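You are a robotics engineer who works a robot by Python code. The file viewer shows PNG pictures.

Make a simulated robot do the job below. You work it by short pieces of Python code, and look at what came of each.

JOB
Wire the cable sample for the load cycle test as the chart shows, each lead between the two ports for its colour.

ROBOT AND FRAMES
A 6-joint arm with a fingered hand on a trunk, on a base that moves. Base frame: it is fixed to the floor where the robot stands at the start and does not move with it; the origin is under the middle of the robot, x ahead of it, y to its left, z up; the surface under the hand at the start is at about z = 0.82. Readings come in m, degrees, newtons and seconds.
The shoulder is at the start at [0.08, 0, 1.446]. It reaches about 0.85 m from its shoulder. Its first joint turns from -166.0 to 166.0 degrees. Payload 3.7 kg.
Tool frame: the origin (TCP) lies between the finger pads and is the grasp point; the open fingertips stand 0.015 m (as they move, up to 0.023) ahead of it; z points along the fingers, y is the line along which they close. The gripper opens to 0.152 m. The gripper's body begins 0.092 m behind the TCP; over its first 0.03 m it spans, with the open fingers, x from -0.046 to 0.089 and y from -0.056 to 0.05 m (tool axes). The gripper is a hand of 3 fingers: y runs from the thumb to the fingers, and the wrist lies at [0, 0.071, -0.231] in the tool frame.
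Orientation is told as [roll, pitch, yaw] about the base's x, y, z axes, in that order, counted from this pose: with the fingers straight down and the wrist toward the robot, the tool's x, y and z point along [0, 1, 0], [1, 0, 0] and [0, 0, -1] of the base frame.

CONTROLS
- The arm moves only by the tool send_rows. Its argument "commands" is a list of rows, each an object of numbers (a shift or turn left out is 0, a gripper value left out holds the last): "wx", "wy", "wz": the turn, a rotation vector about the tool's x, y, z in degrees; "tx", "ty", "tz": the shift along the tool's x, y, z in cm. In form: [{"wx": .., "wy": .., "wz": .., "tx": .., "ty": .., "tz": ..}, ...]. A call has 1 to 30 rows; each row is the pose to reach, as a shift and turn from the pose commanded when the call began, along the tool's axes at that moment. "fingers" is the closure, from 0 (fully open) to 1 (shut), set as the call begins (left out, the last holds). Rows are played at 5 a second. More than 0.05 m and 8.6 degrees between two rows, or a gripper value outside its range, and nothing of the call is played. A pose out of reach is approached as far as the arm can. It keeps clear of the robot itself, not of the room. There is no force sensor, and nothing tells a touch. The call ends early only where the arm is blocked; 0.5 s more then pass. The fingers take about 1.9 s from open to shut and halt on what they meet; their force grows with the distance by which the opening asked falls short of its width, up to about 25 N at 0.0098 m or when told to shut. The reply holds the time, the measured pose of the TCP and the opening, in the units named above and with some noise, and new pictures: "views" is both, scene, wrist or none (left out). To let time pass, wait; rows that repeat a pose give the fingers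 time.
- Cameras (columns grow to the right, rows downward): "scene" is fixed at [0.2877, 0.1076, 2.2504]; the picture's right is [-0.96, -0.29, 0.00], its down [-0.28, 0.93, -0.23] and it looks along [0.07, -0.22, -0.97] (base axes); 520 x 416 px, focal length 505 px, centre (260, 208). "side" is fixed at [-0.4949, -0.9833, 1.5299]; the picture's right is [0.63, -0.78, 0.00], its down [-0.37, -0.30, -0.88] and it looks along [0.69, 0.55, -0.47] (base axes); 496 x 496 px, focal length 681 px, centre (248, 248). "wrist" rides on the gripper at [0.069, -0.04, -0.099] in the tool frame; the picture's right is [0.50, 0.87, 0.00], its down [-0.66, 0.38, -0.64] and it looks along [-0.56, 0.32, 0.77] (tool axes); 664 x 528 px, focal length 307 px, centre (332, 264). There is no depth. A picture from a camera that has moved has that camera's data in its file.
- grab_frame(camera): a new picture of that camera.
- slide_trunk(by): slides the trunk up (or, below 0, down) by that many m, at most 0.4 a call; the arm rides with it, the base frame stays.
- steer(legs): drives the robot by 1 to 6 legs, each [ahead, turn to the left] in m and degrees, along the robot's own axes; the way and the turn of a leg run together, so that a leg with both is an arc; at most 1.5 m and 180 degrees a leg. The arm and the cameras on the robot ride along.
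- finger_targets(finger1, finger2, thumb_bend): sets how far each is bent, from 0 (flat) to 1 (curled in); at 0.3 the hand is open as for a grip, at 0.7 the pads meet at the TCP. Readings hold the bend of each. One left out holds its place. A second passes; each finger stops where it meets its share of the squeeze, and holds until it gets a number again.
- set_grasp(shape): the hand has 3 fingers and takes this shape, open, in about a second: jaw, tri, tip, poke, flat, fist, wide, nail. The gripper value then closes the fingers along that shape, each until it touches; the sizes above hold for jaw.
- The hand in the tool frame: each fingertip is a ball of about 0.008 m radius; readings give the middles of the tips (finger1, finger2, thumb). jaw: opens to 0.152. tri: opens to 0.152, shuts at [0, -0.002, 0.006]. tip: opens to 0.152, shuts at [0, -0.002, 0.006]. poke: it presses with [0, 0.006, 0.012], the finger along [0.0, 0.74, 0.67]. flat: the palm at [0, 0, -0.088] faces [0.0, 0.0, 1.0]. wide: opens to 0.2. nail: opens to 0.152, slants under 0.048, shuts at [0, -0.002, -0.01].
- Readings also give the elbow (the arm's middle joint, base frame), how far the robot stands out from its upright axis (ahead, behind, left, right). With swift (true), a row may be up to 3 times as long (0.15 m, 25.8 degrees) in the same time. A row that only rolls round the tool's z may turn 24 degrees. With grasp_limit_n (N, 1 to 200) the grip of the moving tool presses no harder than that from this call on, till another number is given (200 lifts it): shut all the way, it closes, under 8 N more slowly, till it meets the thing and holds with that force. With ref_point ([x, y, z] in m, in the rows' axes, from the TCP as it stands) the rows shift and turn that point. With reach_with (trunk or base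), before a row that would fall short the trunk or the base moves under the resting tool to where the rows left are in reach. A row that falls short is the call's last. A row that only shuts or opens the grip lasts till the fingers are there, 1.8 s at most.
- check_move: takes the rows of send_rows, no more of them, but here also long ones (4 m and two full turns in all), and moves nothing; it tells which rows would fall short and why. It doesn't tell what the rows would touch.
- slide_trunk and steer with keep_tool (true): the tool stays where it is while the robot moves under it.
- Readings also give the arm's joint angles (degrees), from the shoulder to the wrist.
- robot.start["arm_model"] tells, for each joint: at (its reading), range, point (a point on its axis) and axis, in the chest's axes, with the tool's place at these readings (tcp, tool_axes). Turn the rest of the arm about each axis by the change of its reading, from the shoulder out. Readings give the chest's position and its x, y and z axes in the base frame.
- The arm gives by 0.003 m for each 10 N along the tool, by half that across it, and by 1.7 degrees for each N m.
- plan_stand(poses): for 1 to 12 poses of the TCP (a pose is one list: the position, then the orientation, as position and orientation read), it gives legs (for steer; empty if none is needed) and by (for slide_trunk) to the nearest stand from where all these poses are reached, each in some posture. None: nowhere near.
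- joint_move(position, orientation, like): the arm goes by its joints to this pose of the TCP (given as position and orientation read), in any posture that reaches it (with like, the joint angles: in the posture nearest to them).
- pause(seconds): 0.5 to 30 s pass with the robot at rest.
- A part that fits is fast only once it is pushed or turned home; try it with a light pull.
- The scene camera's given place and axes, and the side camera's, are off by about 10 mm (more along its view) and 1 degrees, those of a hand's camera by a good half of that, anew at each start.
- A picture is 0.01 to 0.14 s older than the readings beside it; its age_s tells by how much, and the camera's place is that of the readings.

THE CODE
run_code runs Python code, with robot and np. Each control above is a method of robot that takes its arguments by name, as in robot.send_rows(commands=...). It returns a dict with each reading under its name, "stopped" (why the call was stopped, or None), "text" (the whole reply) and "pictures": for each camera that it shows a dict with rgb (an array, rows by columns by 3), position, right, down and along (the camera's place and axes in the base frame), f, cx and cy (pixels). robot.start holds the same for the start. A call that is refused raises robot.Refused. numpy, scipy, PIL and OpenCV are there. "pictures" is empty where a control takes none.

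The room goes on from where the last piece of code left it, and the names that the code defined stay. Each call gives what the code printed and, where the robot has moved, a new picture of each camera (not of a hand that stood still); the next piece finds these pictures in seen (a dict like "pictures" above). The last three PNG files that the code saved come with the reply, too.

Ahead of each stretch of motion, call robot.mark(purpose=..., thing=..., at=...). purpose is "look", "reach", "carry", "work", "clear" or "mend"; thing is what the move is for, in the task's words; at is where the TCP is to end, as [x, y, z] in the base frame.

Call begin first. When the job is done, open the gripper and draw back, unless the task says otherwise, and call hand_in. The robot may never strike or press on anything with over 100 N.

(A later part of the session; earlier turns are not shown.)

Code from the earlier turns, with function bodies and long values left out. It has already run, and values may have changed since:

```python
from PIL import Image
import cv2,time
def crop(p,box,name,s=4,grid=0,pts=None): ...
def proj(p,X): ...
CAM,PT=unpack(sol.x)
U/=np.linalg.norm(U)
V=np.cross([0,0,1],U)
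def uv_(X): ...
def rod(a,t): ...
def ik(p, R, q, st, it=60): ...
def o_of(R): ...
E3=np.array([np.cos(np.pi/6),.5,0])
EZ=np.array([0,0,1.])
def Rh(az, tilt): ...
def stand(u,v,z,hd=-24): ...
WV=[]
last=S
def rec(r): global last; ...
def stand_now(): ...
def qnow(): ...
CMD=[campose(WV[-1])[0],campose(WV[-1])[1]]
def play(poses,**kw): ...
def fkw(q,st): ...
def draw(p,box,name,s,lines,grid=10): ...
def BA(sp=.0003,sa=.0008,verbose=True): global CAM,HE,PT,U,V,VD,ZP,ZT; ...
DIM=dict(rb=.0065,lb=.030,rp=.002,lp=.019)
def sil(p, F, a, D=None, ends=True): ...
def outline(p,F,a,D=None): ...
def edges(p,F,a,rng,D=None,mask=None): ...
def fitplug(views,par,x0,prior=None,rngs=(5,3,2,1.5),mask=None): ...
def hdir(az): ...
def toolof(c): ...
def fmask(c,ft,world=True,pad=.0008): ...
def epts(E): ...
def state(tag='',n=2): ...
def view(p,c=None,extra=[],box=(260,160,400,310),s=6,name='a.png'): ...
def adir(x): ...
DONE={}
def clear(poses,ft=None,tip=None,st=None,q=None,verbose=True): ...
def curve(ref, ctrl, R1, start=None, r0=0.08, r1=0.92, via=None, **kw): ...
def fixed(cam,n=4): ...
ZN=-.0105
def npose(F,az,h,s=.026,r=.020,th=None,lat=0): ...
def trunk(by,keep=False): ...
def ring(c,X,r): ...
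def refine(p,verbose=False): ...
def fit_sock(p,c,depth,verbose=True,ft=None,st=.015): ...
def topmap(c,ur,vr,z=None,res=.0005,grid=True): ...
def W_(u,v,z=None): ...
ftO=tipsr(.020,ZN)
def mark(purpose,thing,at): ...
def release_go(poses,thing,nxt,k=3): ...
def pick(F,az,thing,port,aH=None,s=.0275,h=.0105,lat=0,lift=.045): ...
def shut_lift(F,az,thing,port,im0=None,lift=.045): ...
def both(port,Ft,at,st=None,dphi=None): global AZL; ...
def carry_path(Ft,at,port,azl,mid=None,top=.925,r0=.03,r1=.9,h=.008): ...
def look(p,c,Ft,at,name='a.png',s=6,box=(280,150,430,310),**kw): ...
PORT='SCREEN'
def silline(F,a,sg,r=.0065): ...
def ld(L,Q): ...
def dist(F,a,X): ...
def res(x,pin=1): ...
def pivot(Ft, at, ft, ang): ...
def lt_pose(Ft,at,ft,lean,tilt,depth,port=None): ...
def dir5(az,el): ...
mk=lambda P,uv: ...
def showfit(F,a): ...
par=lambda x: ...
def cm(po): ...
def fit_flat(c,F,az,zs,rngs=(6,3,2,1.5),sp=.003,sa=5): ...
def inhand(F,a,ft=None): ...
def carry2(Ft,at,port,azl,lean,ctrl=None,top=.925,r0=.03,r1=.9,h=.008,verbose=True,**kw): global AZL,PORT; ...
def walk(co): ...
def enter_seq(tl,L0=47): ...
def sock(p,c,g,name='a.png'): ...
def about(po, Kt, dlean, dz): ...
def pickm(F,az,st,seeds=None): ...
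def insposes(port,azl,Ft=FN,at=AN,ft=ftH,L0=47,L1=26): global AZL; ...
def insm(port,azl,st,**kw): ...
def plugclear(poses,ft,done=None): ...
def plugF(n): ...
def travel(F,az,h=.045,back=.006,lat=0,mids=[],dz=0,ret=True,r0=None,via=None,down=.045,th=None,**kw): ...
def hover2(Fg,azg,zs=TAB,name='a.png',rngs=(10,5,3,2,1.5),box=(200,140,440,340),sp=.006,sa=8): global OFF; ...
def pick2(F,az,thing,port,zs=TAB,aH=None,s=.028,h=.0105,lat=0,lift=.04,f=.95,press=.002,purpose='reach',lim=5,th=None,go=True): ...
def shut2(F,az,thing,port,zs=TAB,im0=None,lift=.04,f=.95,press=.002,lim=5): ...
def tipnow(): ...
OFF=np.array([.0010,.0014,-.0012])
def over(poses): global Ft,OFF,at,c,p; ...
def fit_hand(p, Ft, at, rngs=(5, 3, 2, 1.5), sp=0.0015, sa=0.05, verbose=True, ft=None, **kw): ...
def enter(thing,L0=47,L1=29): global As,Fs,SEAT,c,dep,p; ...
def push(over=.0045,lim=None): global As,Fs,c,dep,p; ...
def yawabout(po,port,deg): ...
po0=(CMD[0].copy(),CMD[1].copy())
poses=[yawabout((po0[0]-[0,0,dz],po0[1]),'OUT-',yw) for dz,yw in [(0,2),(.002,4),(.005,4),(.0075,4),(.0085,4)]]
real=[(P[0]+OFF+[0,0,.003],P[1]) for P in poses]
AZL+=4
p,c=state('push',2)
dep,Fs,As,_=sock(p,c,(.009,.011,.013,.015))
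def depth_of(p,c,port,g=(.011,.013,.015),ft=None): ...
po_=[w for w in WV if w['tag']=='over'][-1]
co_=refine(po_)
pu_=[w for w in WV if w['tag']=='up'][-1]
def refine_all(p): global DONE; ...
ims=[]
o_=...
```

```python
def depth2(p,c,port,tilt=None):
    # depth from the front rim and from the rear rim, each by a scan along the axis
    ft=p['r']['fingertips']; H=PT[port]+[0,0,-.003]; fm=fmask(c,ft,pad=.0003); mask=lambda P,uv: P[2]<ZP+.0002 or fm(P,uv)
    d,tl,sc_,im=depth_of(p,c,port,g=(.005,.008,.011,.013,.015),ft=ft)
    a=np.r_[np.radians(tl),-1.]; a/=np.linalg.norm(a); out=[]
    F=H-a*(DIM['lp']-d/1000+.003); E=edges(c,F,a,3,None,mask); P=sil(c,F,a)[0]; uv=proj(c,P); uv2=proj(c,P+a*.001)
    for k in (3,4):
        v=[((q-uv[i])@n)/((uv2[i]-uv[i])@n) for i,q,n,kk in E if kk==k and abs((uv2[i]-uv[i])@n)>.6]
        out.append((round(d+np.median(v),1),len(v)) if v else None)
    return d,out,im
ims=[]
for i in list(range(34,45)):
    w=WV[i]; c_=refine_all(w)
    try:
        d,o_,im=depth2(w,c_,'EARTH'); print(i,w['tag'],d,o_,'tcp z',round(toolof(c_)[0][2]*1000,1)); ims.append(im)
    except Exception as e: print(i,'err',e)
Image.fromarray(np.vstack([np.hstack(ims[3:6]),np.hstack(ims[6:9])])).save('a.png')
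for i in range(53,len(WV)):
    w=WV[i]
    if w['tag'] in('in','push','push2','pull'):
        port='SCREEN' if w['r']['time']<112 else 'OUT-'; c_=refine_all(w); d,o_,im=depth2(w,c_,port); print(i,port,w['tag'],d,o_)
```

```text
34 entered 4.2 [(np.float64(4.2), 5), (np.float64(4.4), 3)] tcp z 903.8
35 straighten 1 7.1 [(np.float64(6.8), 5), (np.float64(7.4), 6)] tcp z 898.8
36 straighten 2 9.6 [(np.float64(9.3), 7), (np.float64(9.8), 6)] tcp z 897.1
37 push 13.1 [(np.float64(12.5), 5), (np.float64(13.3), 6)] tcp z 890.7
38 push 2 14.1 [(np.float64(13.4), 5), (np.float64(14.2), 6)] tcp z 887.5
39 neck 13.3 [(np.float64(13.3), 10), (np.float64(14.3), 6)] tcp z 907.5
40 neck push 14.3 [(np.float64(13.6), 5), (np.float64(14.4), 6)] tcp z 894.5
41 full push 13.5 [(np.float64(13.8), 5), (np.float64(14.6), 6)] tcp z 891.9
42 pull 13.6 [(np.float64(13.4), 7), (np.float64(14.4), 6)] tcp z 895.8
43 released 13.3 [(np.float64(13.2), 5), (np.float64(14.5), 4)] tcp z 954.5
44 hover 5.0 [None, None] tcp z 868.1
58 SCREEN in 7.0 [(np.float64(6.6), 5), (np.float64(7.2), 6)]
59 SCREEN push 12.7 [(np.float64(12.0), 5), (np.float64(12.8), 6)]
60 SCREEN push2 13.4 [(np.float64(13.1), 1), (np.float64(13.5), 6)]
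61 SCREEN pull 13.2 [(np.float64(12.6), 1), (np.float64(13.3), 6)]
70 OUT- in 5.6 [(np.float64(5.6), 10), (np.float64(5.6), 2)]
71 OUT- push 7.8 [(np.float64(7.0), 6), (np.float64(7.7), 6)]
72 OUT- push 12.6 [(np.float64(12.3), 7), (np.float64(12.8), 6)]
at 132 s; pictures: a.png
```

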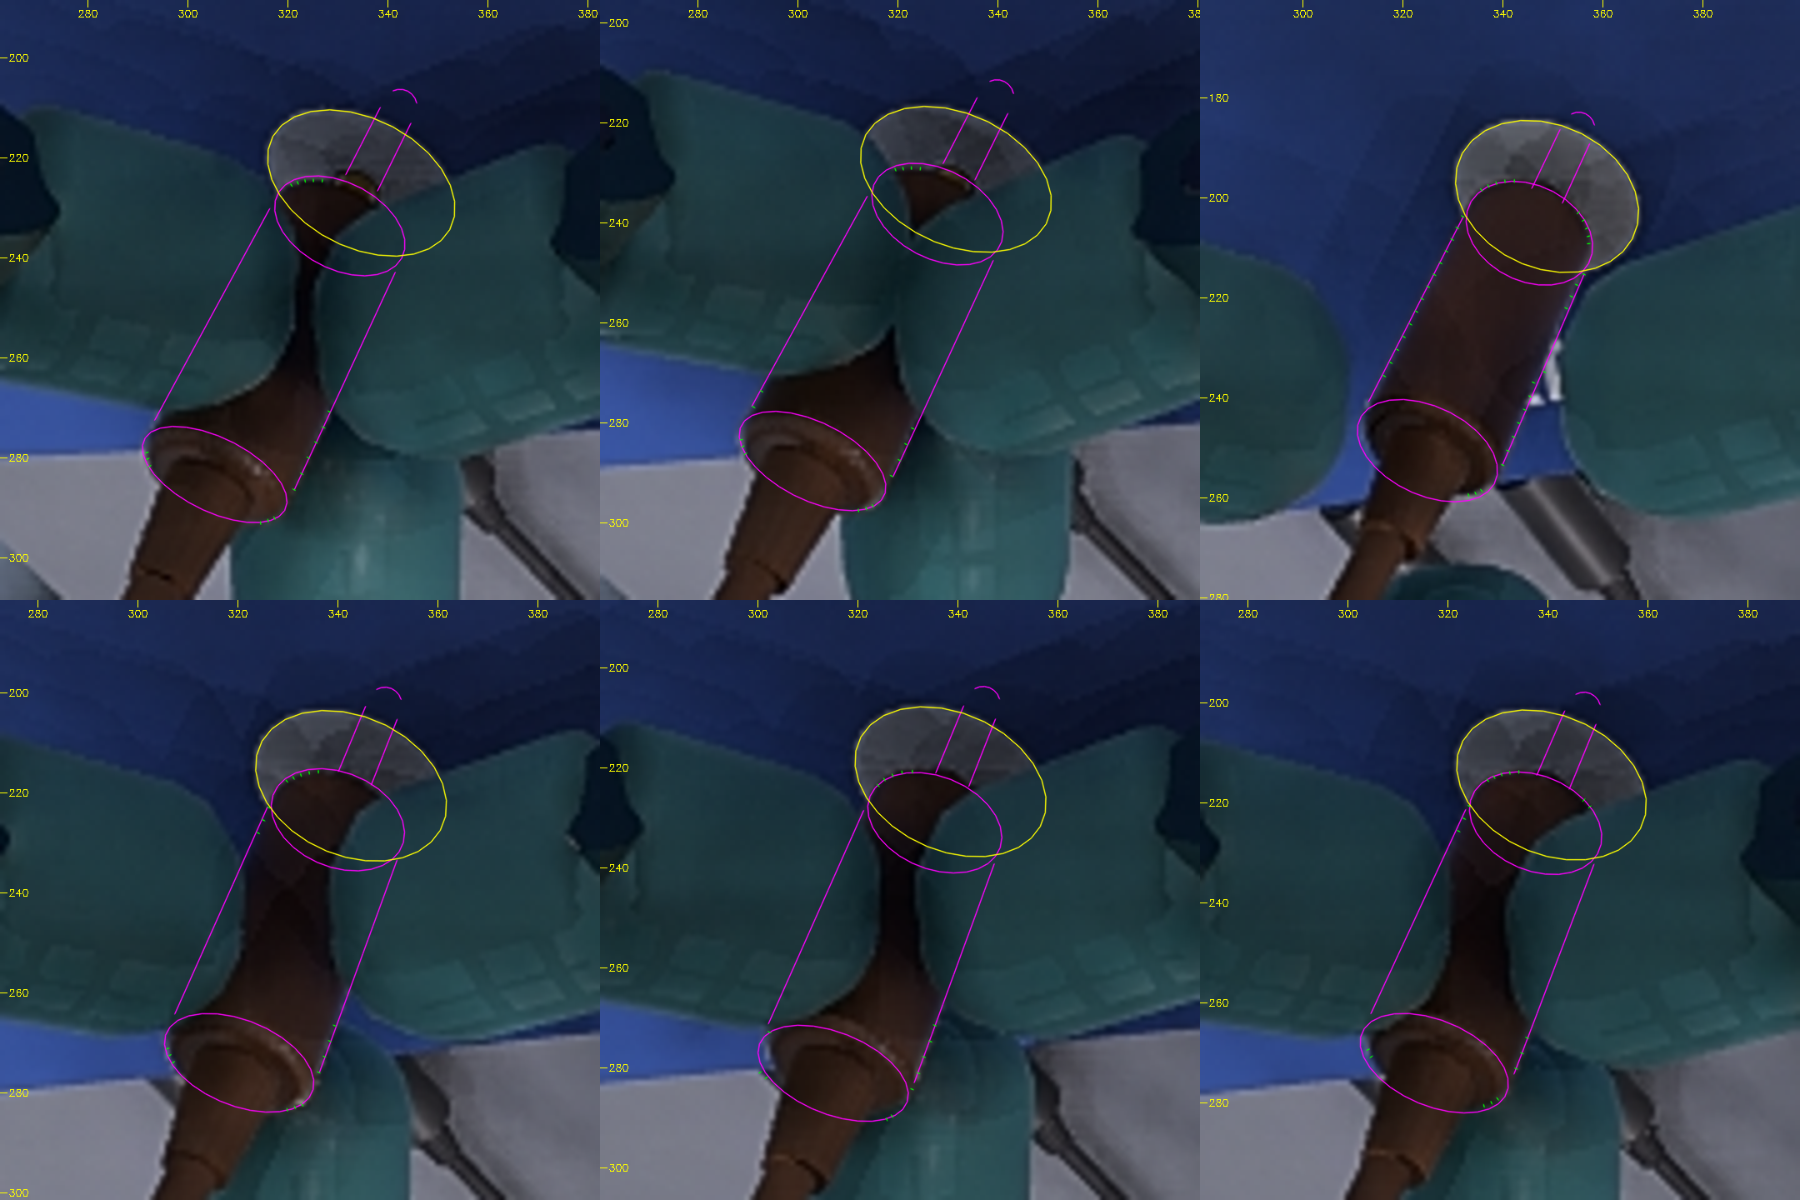

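```python
def sock(p,c,g=None,name='a.png'):
    c=refine_all(p); d,o_,im=depth2(p,c,PORT); dep,F,a,E=fit_sock(p,c,(d/1000,),verbose=False); t_,R=toolof(c)
    print('DEPTH',d,'front,rear',[None if x is None else (float(x[0]),x[1]) for x in o_],'|',inhand(R.T@(F-t_),R.T@a))
    box=(270,160,420,310); im=view(p,extra=outline(c,F,a)+epts(E),box=box,s=4,name=None); im=np.hstack([im,crop(p,box,None,4)])
    if name: Image.fromarray(im).save(name)
    return dep,F,a,im
t_,R=toolof(c); F2,a2=R.T@(Fs-t_),R.T@As; ft2=np.array(last['fingertips'])
m_=(ft2[1]+ft2[2])/2; K_=F2+a2*((m_-F2)@a2); K_=K_+(m_-K_)*.44
po0=(CMD[0].copy(),CMD[1].copy())
poses=[about(po0,K_,dl,dz) for dl,dz in [(3,-.003),(8,-.0035),(13,-.003),(13,0),(13,.003),(13,.0045)]]
real=[(P[0]+OFF+[0,0,.006 if i>2 else .001],P[1]) for i,P in enumerate(poses)]; clear(real); print(plugclear(real,last['fingertips']))
r=play(poses,grasp_limit_n=20,fingers=1.0); p,c=state('push',2); print('lag',((toolof(c)[0]-CMD[0]-OFF)*1000).round(1)); dep,Fs,As,_=sock(p,c)
```

```text
rows 6 ik err 0.0 margin 20.2 at 3 maxdq 5.6 | [('f1', 'plug SCREEN', 8, 0), ('f1', 'box', 10, 0), ('f3', 'box', 11, 5), ('f2', 'box', 13, 5), ('cam', 'chart', 29, 0), ('palm', 'plug SCREEN', 33, 0), ('f3', 'plug EARTH', 36, 2)]
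(8, 'f1', 'SCREEN', 0)
push err [1.4 4.5 5.9] [ 0.36 -0.51 -0.04] h [80.9 79.6 77.9] r [ 4.1 14.5 13.8] z [-15.2 -10.5  -9.2] [0.78, 0.72, 0.59] 1
lag [0.9 2.4 6.7]
DEPTH 15.1 front,rear [(14.2, 3), (15.2, 6)] | phi 17.0 yaw -1.0 s 19.9 d 3.7 lat 0.6
at 133 s; pictures: scene, wrist, side, a.png
```

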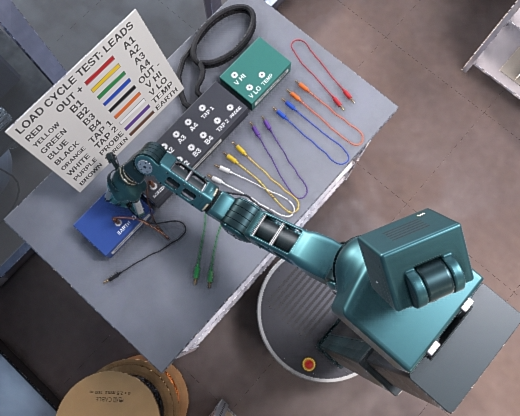

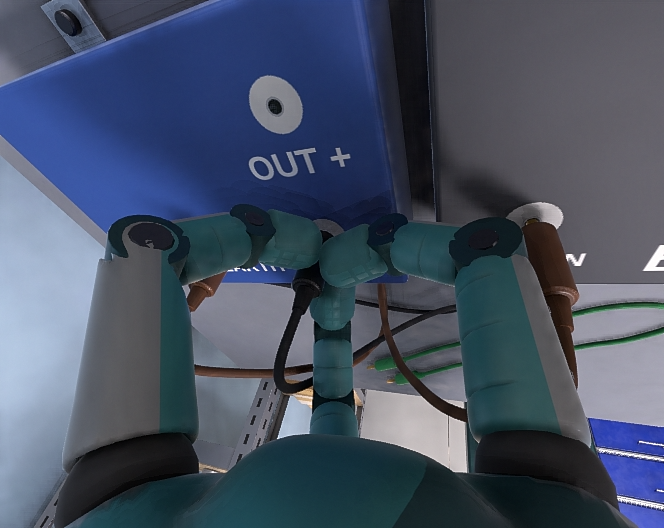

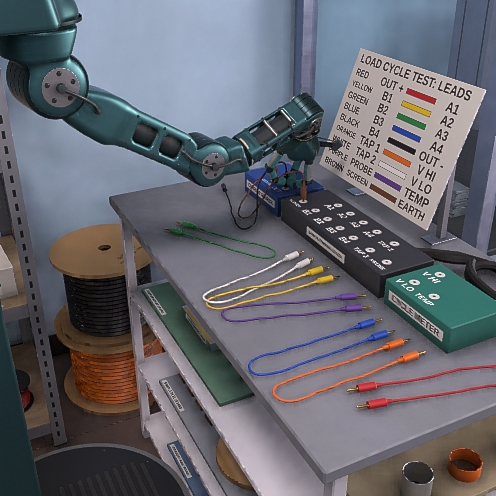

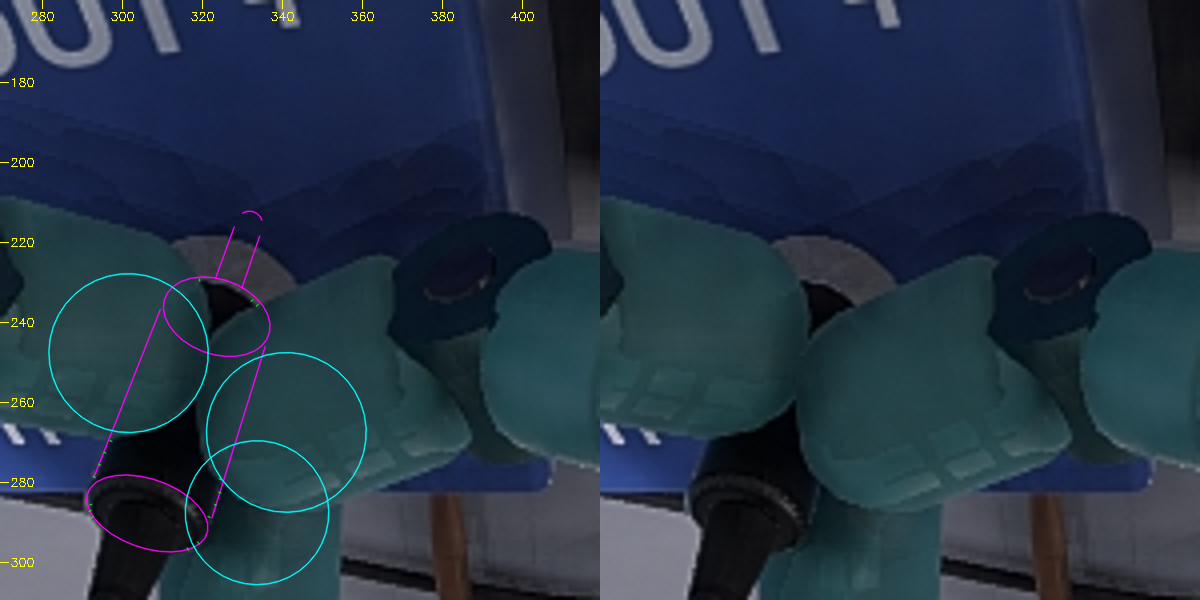

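```python
def pull(amount=.002):
    global p,c,dep,Fs,As
    lag=toolof(c)[0]-CMD[0]-OFF; po0=(CMD[0].copy(),CMD[1].copy())
    r=play([(po0[0]+lag*.6,po0[1]),(po0[0]+lag*[.8,.8,1]+[0,0,amount+.0007],po0[1])],grasp_limit_n=5); p,c=state('pull',2); print('lag',((toolof(c)[0]-CMD[0]-OFF)*1000).round(1)); dep,Fs,As,_=sock(p,c)
pull()
```

```text
pull err [ 0.6  2.5 -2.7] [-0.12  0.13 -0.12] h [80.4 79.2 77.2] r [ 4.2 14.6 14.2] z [-13.8  -9.1  -7.6] [0.78, 0.72, 0.6] 1
lag [ 0.2  0.5 -1.9]
DEPTH 15.5 front,rear [(14.0, 4), (15.6, 6)] | phi 16.0 yaw -1.5 s 19.8 d 3.0 lat 0.7
at 134 s; pictures: scene, wrist, side, a.png
```

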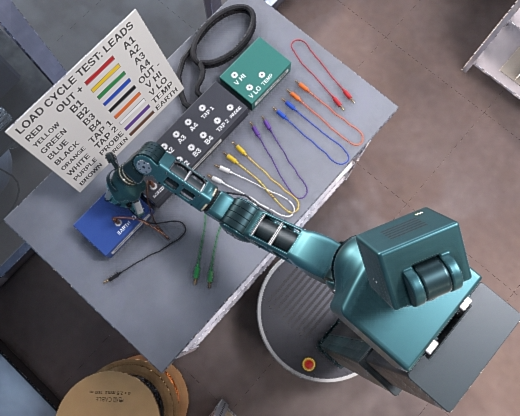

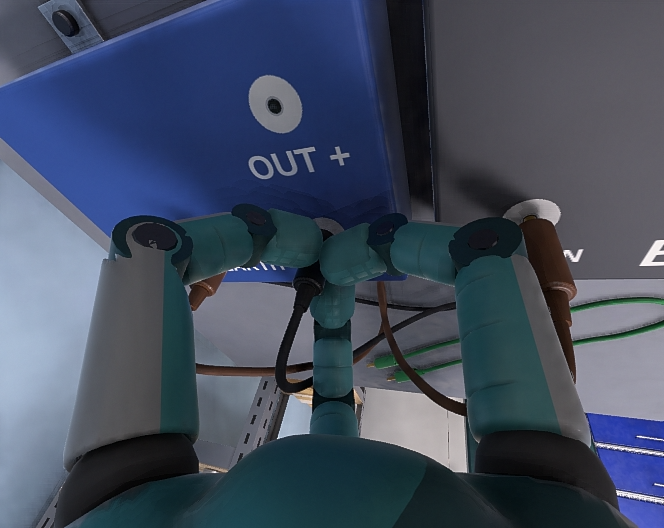

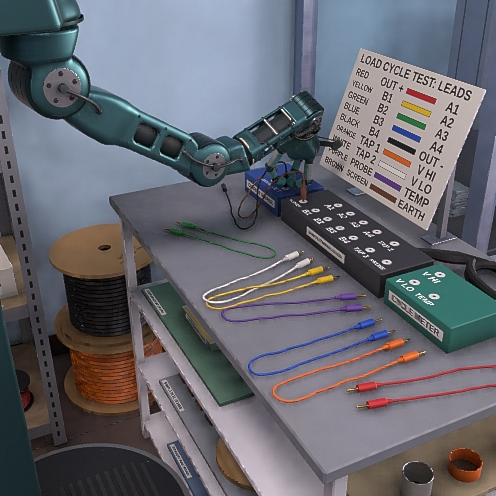

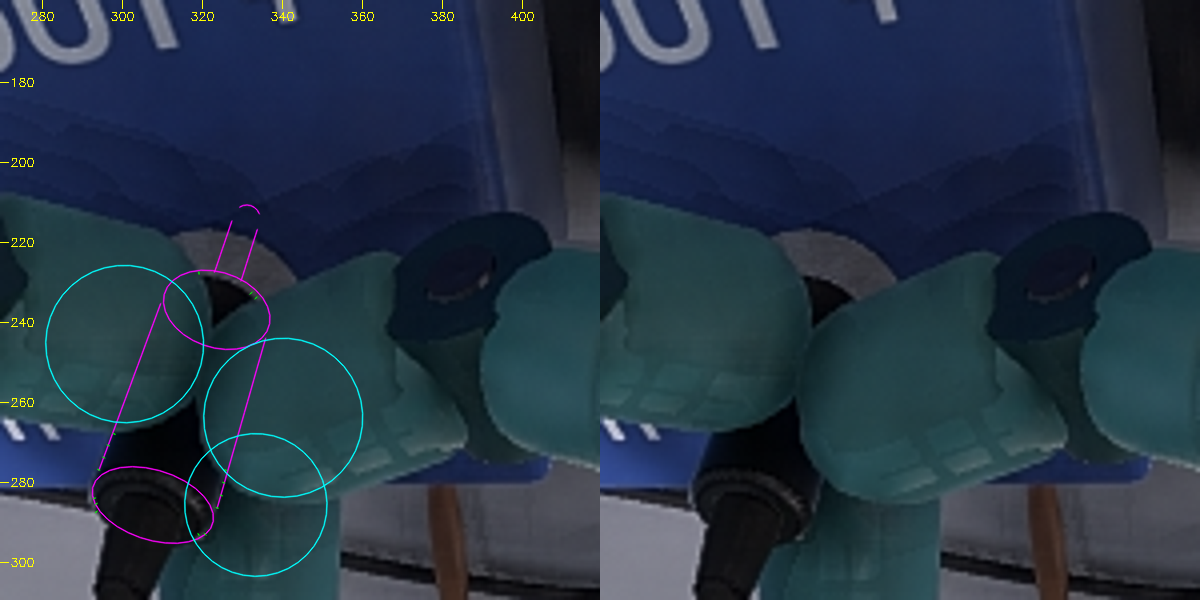

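```python
DONE['OUT-']='black'
def tripod_pose(port,azl,lean,s,depth=.0125):
    R=Rh(azl,-lean); X=PT[port]+[0,0,DIM['lp']-depth+s]; return X-R@(ZN*EZ+E3*0)-OFF,R
ref=ZN*EZ; t0=CMD[0]+CMD[1]@ref
g=tripod_pose('SCREEN',-95,8,.023); t1=g[0]+g[1]@ref
poses=[(CMD[0]-[0,0,.002],CMD[1])]+curve(ref,[t0+[0,0,.03]+U*.003,t0+[0,0,.07]+U*.018,t1+[0,0,.066]-U*.012+V*.003,t1+[0,0,.03]+U*.003+V*.002,t1],g[1],r0=.1,r1=.7,dp=.035,da=7.8)
ftW=ftO*[1.23,1.23,1]; o,b=clear(poses,ft=ftW); print(plugclear(poses[3:],ftW)); print([(np.round(uv_(P[0]+P[1]@ref),3),round((P[0]+P[1]@ref)[2],3)) for P in poses])
```

```text
rows 7 ik err 0.0 margin 17.3 at 2 maxdq 5.4 | [('f1', 'box', 5, 0), ('f2', 'plug OUT-', 6, 0), ('f1', 'plug SCREEN', 6, 0), ('f3', 'plug OUT-', 8, 0), ('f3', 'plug SCREEN', 10, 6), ('f2', 'plug SCREEN', 10, 6), ('f3', 'box', 16, 0)]
(10, 'f3', 'SCREEN', 3)
[(array([-0.128,  0.004]), np.float64(0.899)), (array([-0.126,  0.004]), np.float64(0.919)), (array([-0.115,  0.004]), np.float64(0.95)), (array([-0.089,  0.004]), np.float64(0.969)), (array([-0.061,  0.003]), np.float64(0.955)), (array([-0.052,  0.001]), np.float64(0.922)), (array([-0.053,  0.   ]), np.float64(0.906))]
at 134 s; pictures: none, as the robot has not moved
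```

```python
poses=[(CMD[0]-[0,0,.002],CMD[1])]+curve(ref,[t0+[0,0,.03]+U*.003,t0+[0,0,.072]+U*.018,t1+[0,0,.07]-U*.012+V*.003,t1+[0,0,.03]+U*.003+V*.002,t1],g[1],r0=.1,r1=.7,dp=.024,da=7.8)
mark('mend','brown lead plug in SCREEN, to press it home',g[0])
r=play(poses,fingers=.80,grasp_limit_n=200); PORT='SCREEN'; AZL=-95
p,c=state('around',2); OFF=toolof(c)[0]-CMD[0]; dep,Fs,As,_=sock(p,c)
print(depth2(p,refine_all(p),'OUT-')[:2],depth2(p,refine_all(p),'EARTH')[:2])
```

```text
around err [ 0.6  0.9 -0.3] [ 0.1   0.13 -0.02] h [82.2 86.1 86. ] r [23.3 23.9 23.7] z [-10.6  -9.5  -9.5] [0.68, 0.67, 0.53] 4
DEPTH 11.8 front,rear [(11.7, 8), (12.8, 6)] | phi 8.7 yaw -0.6 s 23.6 d -10.2 lat 0.4
(np.float64(5.0), [None, None]) (np.float64(5.0), [None, None])
at 137 s; pictures: scene, wrist, side, a.png
```

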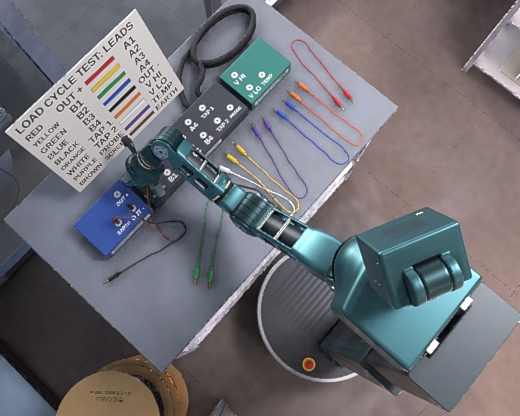

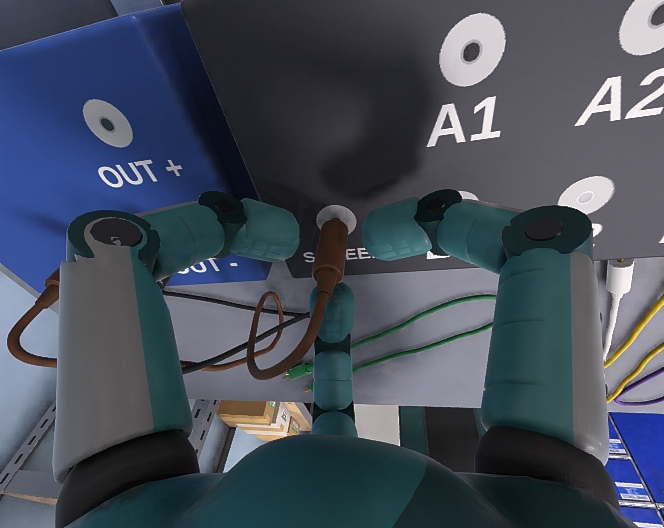

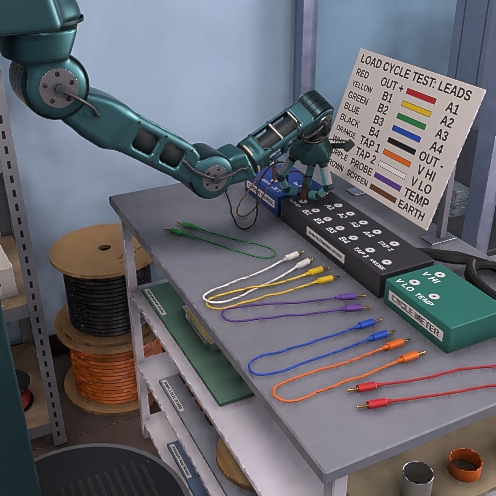

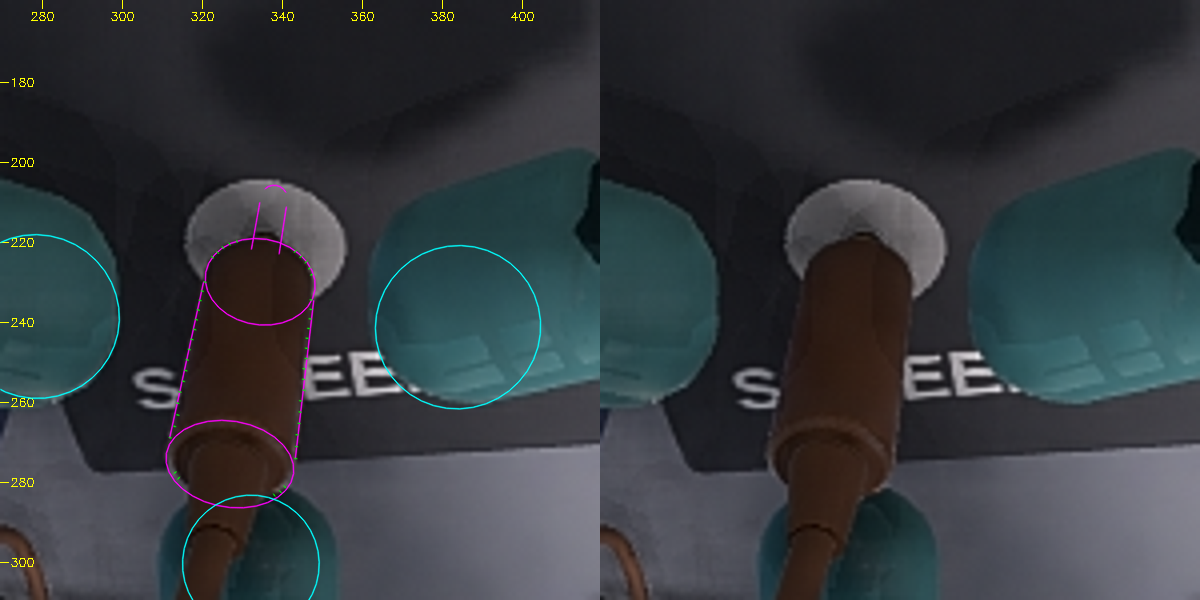

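```python
sh=-hdir(AZL)*.0015
po0=(CMD[0].copy(),CMD[1].copy())
poses=[(po0[0]+sh,po0[1])]*2+[(po0[0]+sh-[0,0,dz],po0[1]) for dz in (.003,.006,.0085)]
r=play(poses,fingers=1.0,grasp_limit_n=20); p,c=state('push',2); print('lag',((toolof(c)[0]-CMD[0]-OFF)*1000).round(1)); dep,Fs,As,_=sock(p,c)
```

```text
push err [ 0.1 -0.1  0.2] [-0.02  0.01 -0.11] h [75.4 78.7 77.9] r [13.  12.6 11.2] z [-10.3 -10.9 -10.2] [0.73, 0.74, 0.6] 5
lag [-0.5 -1.   0.5]
DEPTH 13.2 front,rear [(11.9, 5), (13.2, 6)] | phi 8.0 yaw -0.6 s 17.1 d -5.3 lat -0.5
at 138 s; pictures: scene, wrist, side, a.png
```

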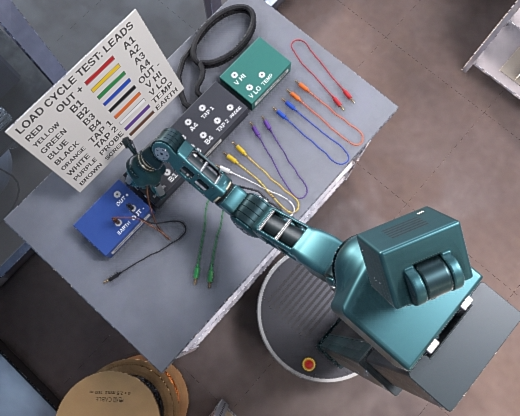

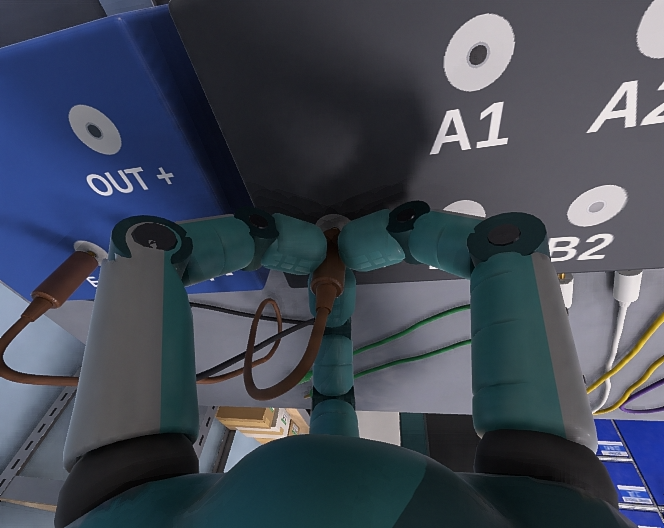

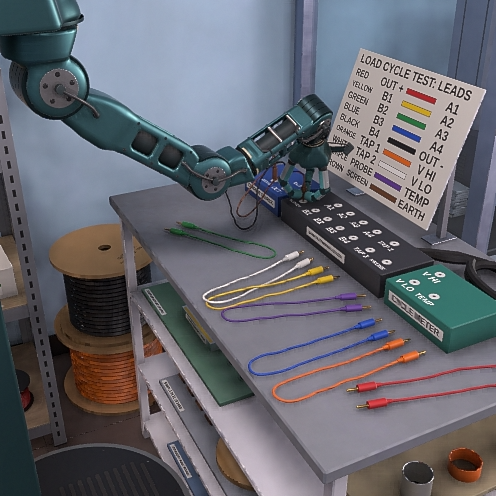

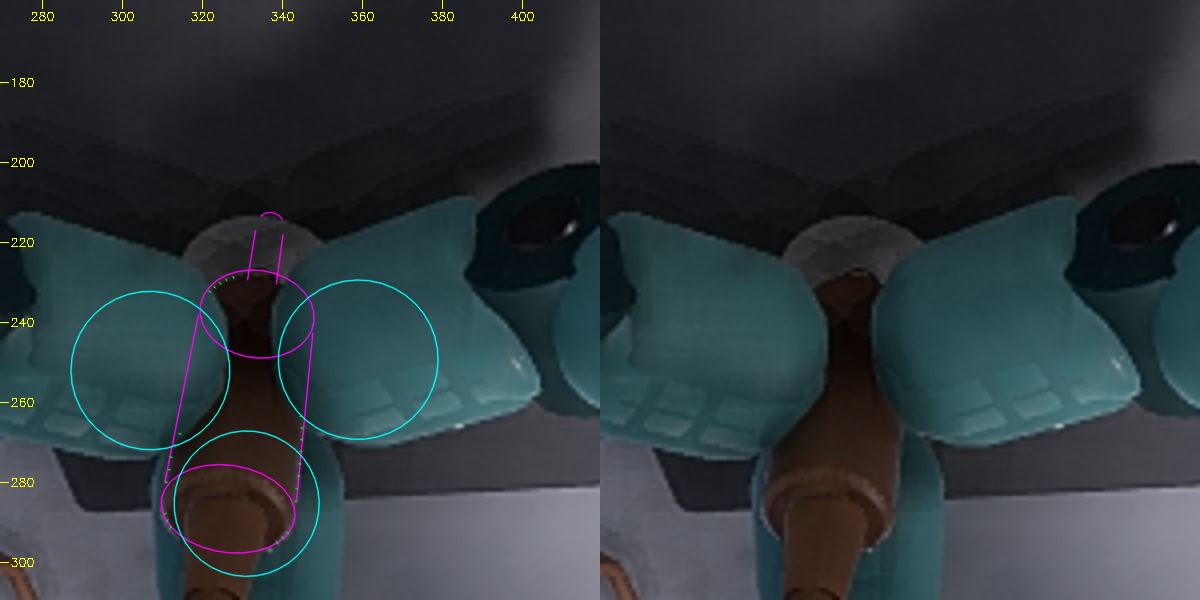

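```python
po0=(CMD[0].copy(),CMD[1].copy())
poses=[(po0[0]-[0,0,dz],po0[1]) for dz in (.0035,.0065,.008)]
r=play(poses); p,c=state('push',2); print('lag',((toolof(c)[0]-CMD[0]-OFF)*1000).round(1)); dep,Fs,As,_=sock(p,c)
```

```text
push err [ 0.2 -0.3  5.8] [-0.09 -0.2  -0.11] h [73.1 76.3 75.6] r [13.  12.6 11.2] z [-10.3 -10.9 -10.2] [0.73, 0.74, 0.6] 5
lag [-0.3 -1.2  6.2]
DEPTH 15.4 front,rear [(13.7, 4), (15.4, 6)] | phi 7.8 yaw -0.5 s 16.9 d -5.1 lat -0.3
at 139 s; pictures: scene, wrist, side, a.png
```

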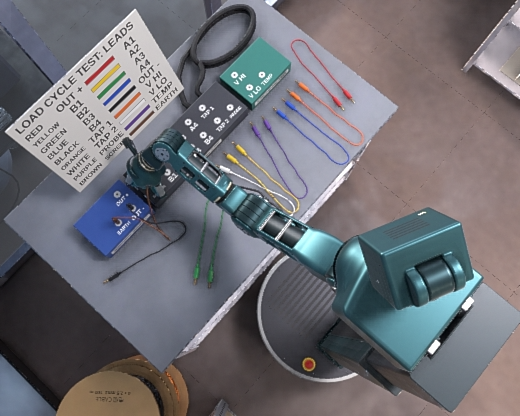

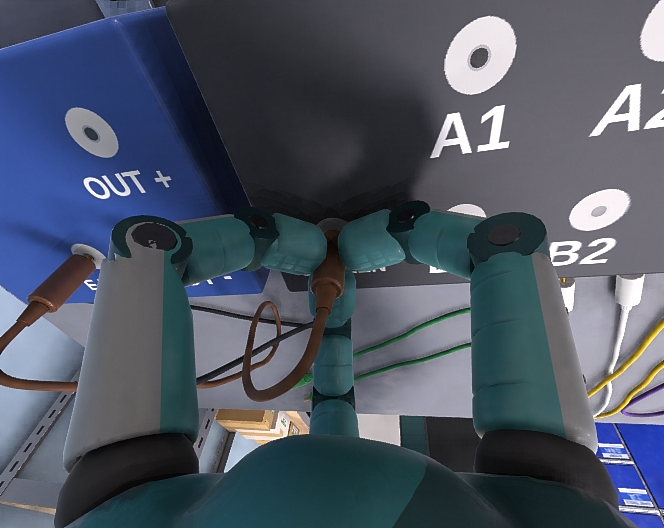

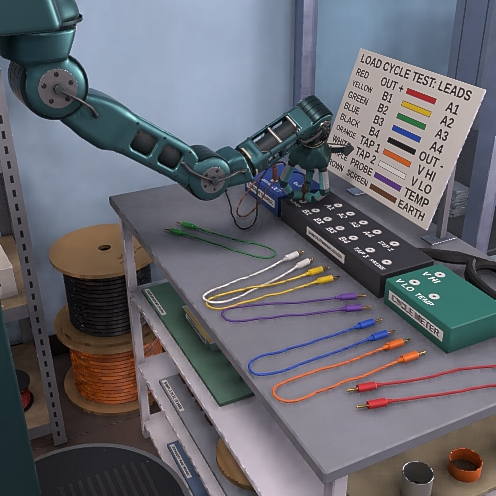

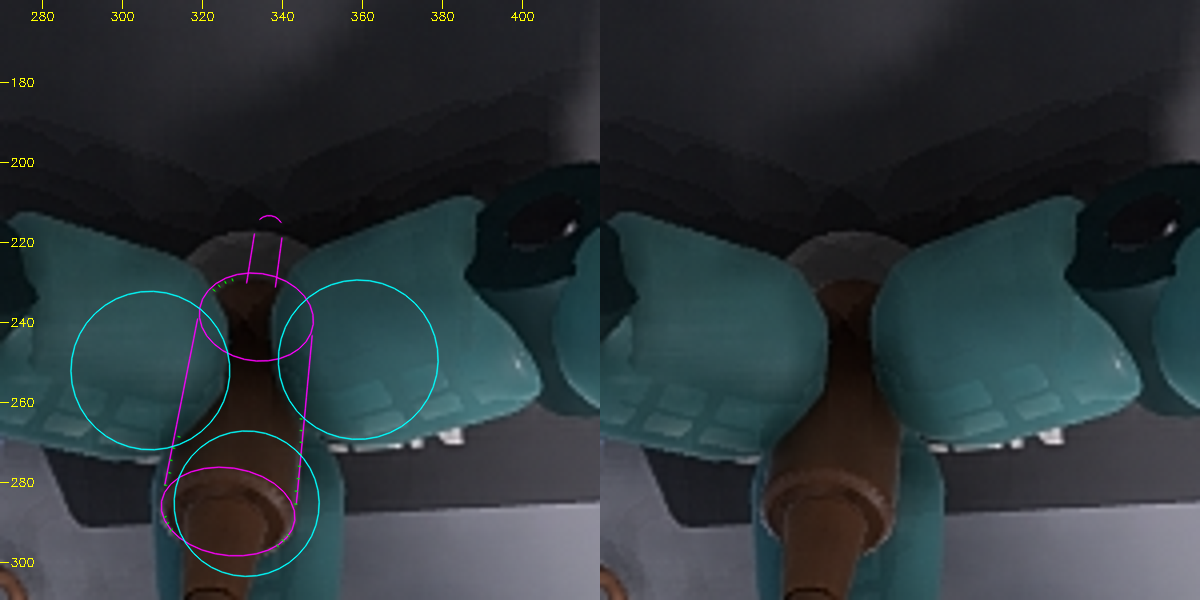

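```python
pull()
print('az  ',list(range(-180,180,20)))
for uv in [(0,-.11),(-.05,-.2),(.05,-.28)]:
    for z in (1.25,1.35,1.45):
        st=stand(.066,-.64,z); print(uv,z,[int(pickm(W_(*uv,ZT),a,st)[0]) for a in range(-180,180,20)])
```

```text
pull err [ 0.7  1.  -2.1] [-0.05  0.13 -0.06] h [74.  76.4 77.4] r [13.  12.1 13. ] z [-10.3 -10.1 -11.1] [0.73, 0.73, 0.6] 5
lag [ 0.1  0.2 -1.8]
DEPTH 15.2 front,rear [(13.8, 5), (15.4, 6)] | phi 8.8 yaw 0.1 s 17.9 d -5.4 lat 0.5
az   [-180, -160, -140, -120, -100, -80, -60, -40, -20, 0, 20, 40, 60, 80, 100, 120, 140, 160]
(0, -0.11) 1.25 [9, 7, -9, 7, 19, 18, 13, 6, -3, -14, -24, -30, -32, -26, -17, -99, -99, -99]
(0, -0.11) 1.35 [-99, -99, 0, -1, 20, 38, 34, 25, 12, 0, -9, -14, -13, -99, -99, -99, -99, -99]
(0, -0.11) 1.45 [-99, -99, -99, -7, 11, 45, 55, 44, 30, 17, 9, -99, -99, -99, -99, -99, -99, -99]
(-0.05, -0.2) 1.25 [-6, 0, -6, 0, 11, 12, 11, 6, -3, -14, -26, -35, -42, -42, -37, -29, -21, -13]
(-0.05, -0.2) 1.35 [8, 14, 5, -10, 8, 30, 28, 25, 16, 1, -10, -20, -24, -23, -18, -11, -4, 2]
(-0.05, -0.2) 1.45 [-99, -99, 18, 0, -1, 25, 48, 45, 34, 19, 6, -1, -3, -99, -99, -99, -99, -99]
(0.05, -0.28) 1.25 [-12, -6, -4, 2, 5, -1, -5, -5, -16, -29, -40, -49, -53, -49, -42, -34, -26, -19]
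(0.05, -0.28) 1.35 [2, 8, -4, -1, 16, 15, 12, 12, 2, -13, -24, -31, -33, -30, -25, -18, -11, -4]
(0.05, -0.28) 1.45 [19, 20, 6, -8, 8, 36, 33, 33, 20, 5, -5, -10, -11, -9, -4, 1, 7, 13]
at 140 s; pictures: scene, wrist, side, a.png
```

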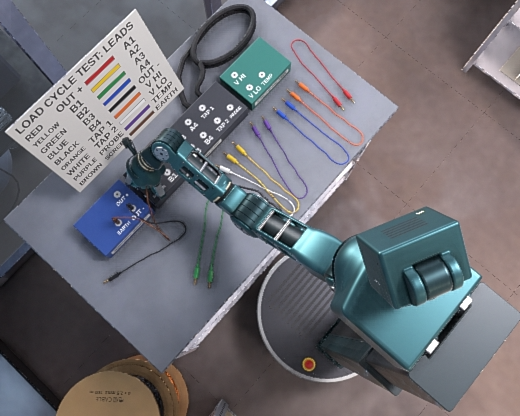

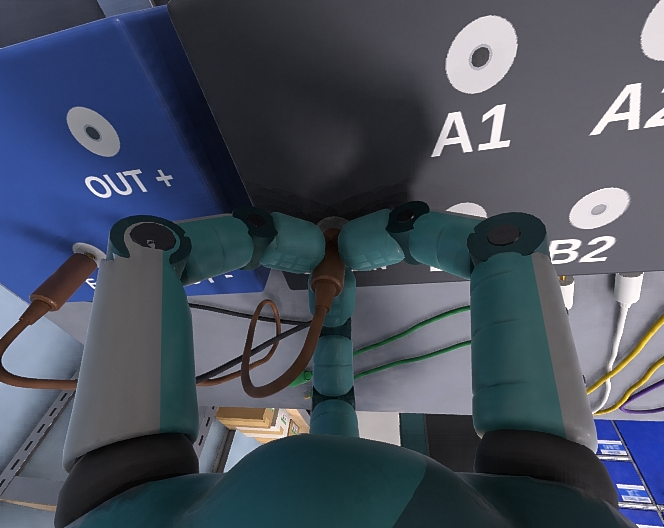

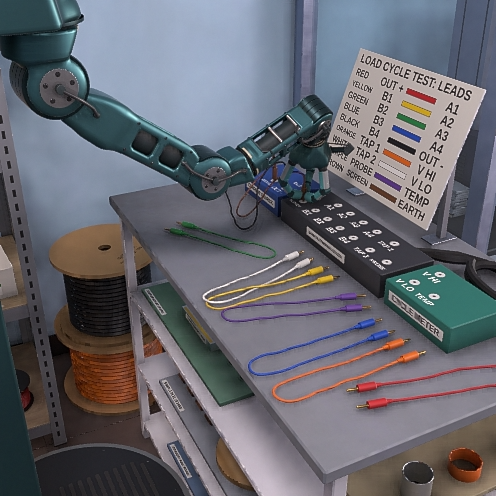

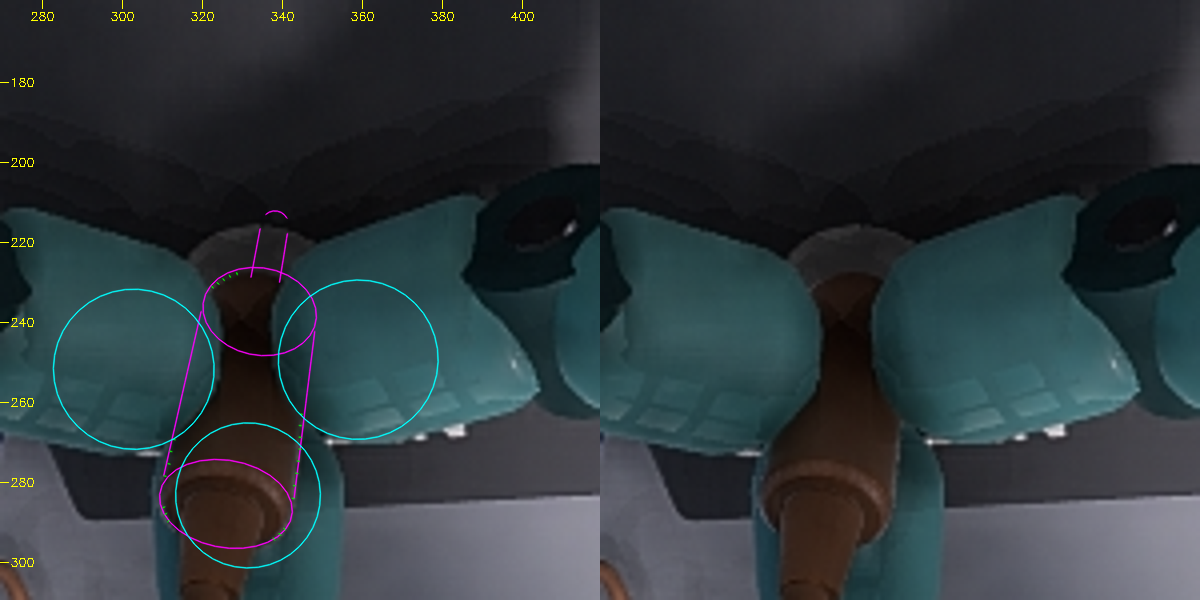

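```python
Fr,azr=plugF('red1'); print(uv_(Fr),azr)
for hd in (-24,-39,-54,-69):
    for z in (1.05,1.12,1.18,1.25):
        row=[]
        for th in (34,30,26):
            st=stand(.066,-.64,z,hd); best=None
            q=np.array([-45-(hd+24),50,40,0,-95,-160.]); ok=True
            for h_ in (.05,.009):
                q,e=ik(*npose(Fr,azr,h_,s=.028,th=th),q,st); ok&=e<1e-4
            row.append(str(q.round(0).astype(int)) if ok else '-')
        print(hd,z,row)
```

```text
[ 0.5052 -0.2286] 145.40445856763333
-24 1.05 ['[  42   79   23  -34  -91 -165]', '[  42   72   39  -32  -96 -169]', '[  43   69   48  -30  -99 -170]']
-24 1.12 ['-', '[  42   68   34  -32  -88 -164]', '[  43   63   45  -30  -91 -166]']
-24 1.18 ['-', '-', '[  43   61   37  -30  -82 -160]']
-24 1.25 ['-', '-', '-']
-39 1.05 ['[  25   72   38  -35  -99 -169]', '[  26   69   48  -33 -101 -170]', '[  26   66   55  -31 -103 -171]']
-39 1.12 ['[  25   68   32  -34  -91 -163]', '[  26   63   44  -32  -94 -165]', '[  26   60   53  -30  -95 -166]']
-39 1.18 ['-', '[  26   62   35  -32  -85 -159]', '[  26   57   46  -30  -87 -161]']
-39 1.25 ['-', '-', '[  26   59   27  -32  -72 -152]']
-54 1.05 ['[   8   70   43  -36 -102 -169]', '[   9   67   52  -34 -104 -170]', '[   9   64   59  -32 -105 -170]']
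-54 1.12 ['[   8   65   38  -35  -95 -163]', '[   9   61   48  -33  -97 -165]', '[   9   58   56  -31  -98 -166]']
-54 1.18 ['[   8   66   24  -35  -83 -156]', '[   9   59   40  -33  -88 -159]', '[   9   55   50  -31  -90 -161]']
-54 1.25 ['-', '-', '[   9   55   35  -32  -77 -153]']
-69 1.05 ['[  -9   70   43  -36 -103 -167]', '[  -8   67   52  -34 -105 -168]', '[  -8   64   59  -33 -106 -169]']
-69 1.12 ['[  -9   65   38  -35  -96 -162]', '[  -8   61   48  -33  -98 -163]', '[  -8   58   56  -32  -99 -164]']
-69 1.18 ['[  -9   66   23  -35  -84 -154]', '[  -8   59   40  -33  -89 -158]', '[  -8   55   50  -31  -91 -159]']
-69 1.25 ['-', '-', '[  -8   55   35  -32  -78 -151]']
at 140 s; pictures: none, as the robot has not moved
```

```python
THR=30.5
ref=ZN*EZ; t0=CMD[0]+CMD[1]@ref
ret=[(CMD[0]-[0,0,.0018],CMD[1])]+curve(ref,[t0+[0,0,.03]+U*.002,t0+[0,0,.065]+U*.012-V*.002,t0+[0,0,.115]+U*.05-V*.025],CMD[1],dp=.04)
o,b=clear(ret,ft=ftO); q1=o[-1,:6]
gh=npose(Fr-hdir(azr)*.005,azr,.045+.13,s=.028,lat=-.006,th=THR)
q2,e=ik(*gh,np.array([42,68,34,-32,-88,-164.]),stand_now()); print(q1.round(0),q2.round(0),e)
D=[fkw(q1+(q2-q1)*s_,stand_now()) for s_ in np.linspace(0,1,21)]
clear(D,ft=ftO,q=q1)
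for P in D[::2]: X=P[0]+P[1]@ref; print(uv_(X).round(3),round(X[2],3),round(np.degrees(np.arccos(-P[1][2,2]))))
```

```text
rows 6 ik err 0.0 margin 10.2 at 5 maxdq 5.3 | [('f3', 'plug SCREEN', 4, 1), ('f2', 'plug SCREEN', 6, 0), ('f1', 'box', 7, 0), ('f1', 'plug SCREEN', 7, 0), ('f2', 'box', 11, 0), ('f3', 'box', 11, 0), ('palm', 'plug SCREEN', 35, 0)]
[   2.   51.   85.   38. -105.  152.] [  42.   69.   39.  -32.  -94. -167.] 2.404635098225424e-07
rows 21 ik err 0.0 margin 5.2 at 20 maxdq 16.0 | [('f1', 'chart', 60, 7), ('f3', 'chart', 66, 7), ('f2', 'chart', 89, 6), ('cam', 'chart', 90, 4), ('f3', 'plug SCREEN', 92, 0), ('f3', 'box', 93, 16), ('f2', 'box', 99, 17)]
[-0.003 -0.025] 1.013 8
[0.085 0.027] 1.009 15
[0.166 0.07 ] 1.022 35
[0.23  0.101] 1.042 51
[0.276 0.118] 1.055 61
[0.308 0.118] 1.055 63
[0.335 0.097] 1.037 56
[0.364 0.05 ] 1.011 41
[ 0.402 -0.022] 0.988 23
[ 0.449 -0.111] 0.981 12
[ 0.504 -0.204] 1.0 30
at 140 s; pictures: none, as the robot has not moved
```

```python
Rr=rod(np.cross(V,EZ),np.radians(14))@CMD[1]
if (Rr@EZ)@V<(CMD[1]@EZ)@V: Rr=rod(np.cross(V,EZ),np.radians(-14))@CMD[1]
ret=[(CMD[0]-[0,0,.0018],CMD[1])]+curve(ref,[t0+[0,0,.03]+U*.003,t0+[0,0,.066]+U*.014-V*.001,t0+[0,0,.105]+U*.085-V*.03],Rr,r0=.4,r1=1,dp=.04)
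o,b=clear(ret,ft=ftO); q1=o[-1,:6]
D=[fkw(q1+(q2-q1)*s_,stand_now()) for s_ in np.linspace(0,1,21)]; o2,b2=clear(D,ft=ftO,q=q1)
assert min(v[0] for k,v in b2.items())>.07 and o[:,7].min()>5
mark('reach','red lead plug',npose(Fr,azr,.0105,th=THR)[0])
r=play(ret,fingers=.84,grasp_limit_n=200)
def jmove(po,q):
    like=[float(x) for x in np.insert(q,2,0.)]
    r=rec(robot.joint_move(position=[float(x) for x in po[0]],orientation=[float(x) for x in o_of(po[1])],like=like))
    if r['stopped']: print(r['text'])
    CMD[0],CMD[1]=po[0].copy(),po[1].copy(); print('t',r['time'],r['joint angles'],r['position'],r['chest position']); return r
print(last['time'])
r=jmove(gh,q2)
```

```text
rows 6 ik err 0.0 margin 15.0 at 5 maxdq 10.9 | [('f3', 'plug SCREEN', 3, 1), ('f2', 'plug SCREEN', 6, 0), ('f1', 'box', 7, 0), ('f1', 'plug SCREEN', 7, 0), ('f2', 'box', 11, 0), ('f3', 'box', 11, 0), ('palm', 'plug SCREEN', 35, 0)]
rows 21 ik err 0.0 margin 5.2 at 20 maxdq 15.6 | [('f3', 'chart', 79, 6), ('f1', 'chart', 87, 6), ('f3', 'box', 89, 16), ('f1', 'box', 95, 16), ('f2', 'box', 96, 17), ('f3', 'plug SCREEN', 103, 0), ('f2', 'chart', 108, 5)]
141.7
t 148.3 [42.0, 69.6, 0.0, 37.5, -32.2, -93.0, -166.6] [0.2707, -0.5893, 0.9912] [0.0625, -0.013, 1.2505]
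at 148 s; pictures: scene, wrist, side
```

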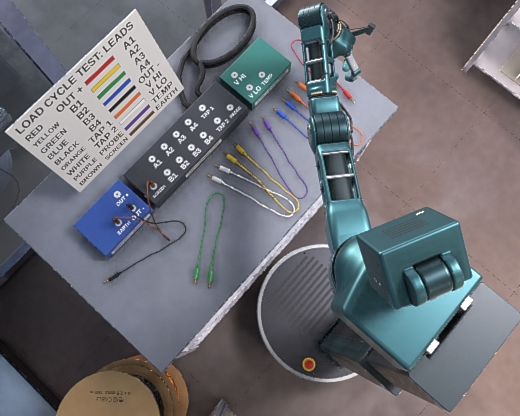

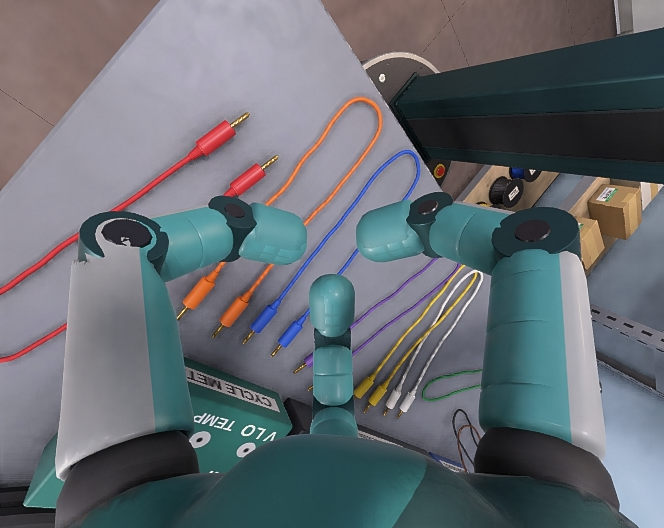

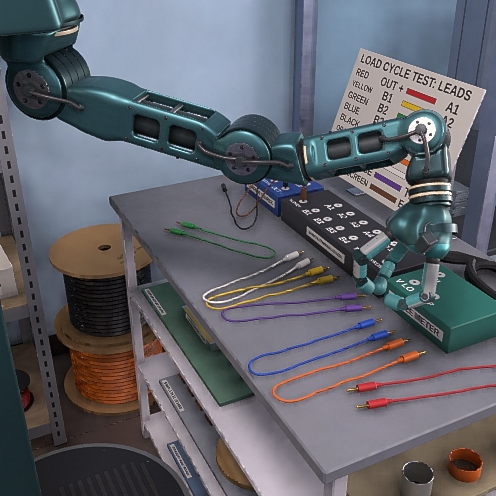

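```python
clear([npose(Fr,azr,h_,s=.028,th=THR) for h_ in (.045,.02,.009)],ft=ftO,st=stand(.066,-.64,1.12),q=qnow())
r=trunk(-.13)
F,az,p,c=hover2(Fr,azr)
Image.fromarray(np.hstack([topmap(c,(.42,.60),(-.29,-.11),res=.00025),topmap(fixed('side',4),(.42,.60),(-.29,-.11),res=.00025)])).save('b.png')
```

```text
rows 3 ik err 0.0 margin 5.6 at 0 maxdq 3.1 | [('f2', 'table', -2, 2), ('f3', 'table', -2, 2), ('f1', 'table', 15, 2), ('palm', 'table', 56, 2), ('palm', 'box', 82, 2), ('f2', 'box', 97, 2), ('cam', 'table', 106, 2)]
hover err [-0.2 -0.1  1.4] [-0.01  0.    0.1 ] h [61.  45.5 46.2] r [20.8 20.1 20.7] z [ -9.3  -9.  -10.4] [0.69, 0.7, 0.55] 0
plug [ 0.2522 -0.5817  0.8268] [ 0.5047 -0.2294] 144.0 n 61 good 61 moved [-0.5  0.8  0. ]
at 151 s; pictures: scene, wrist, side, a.png, b.png
```

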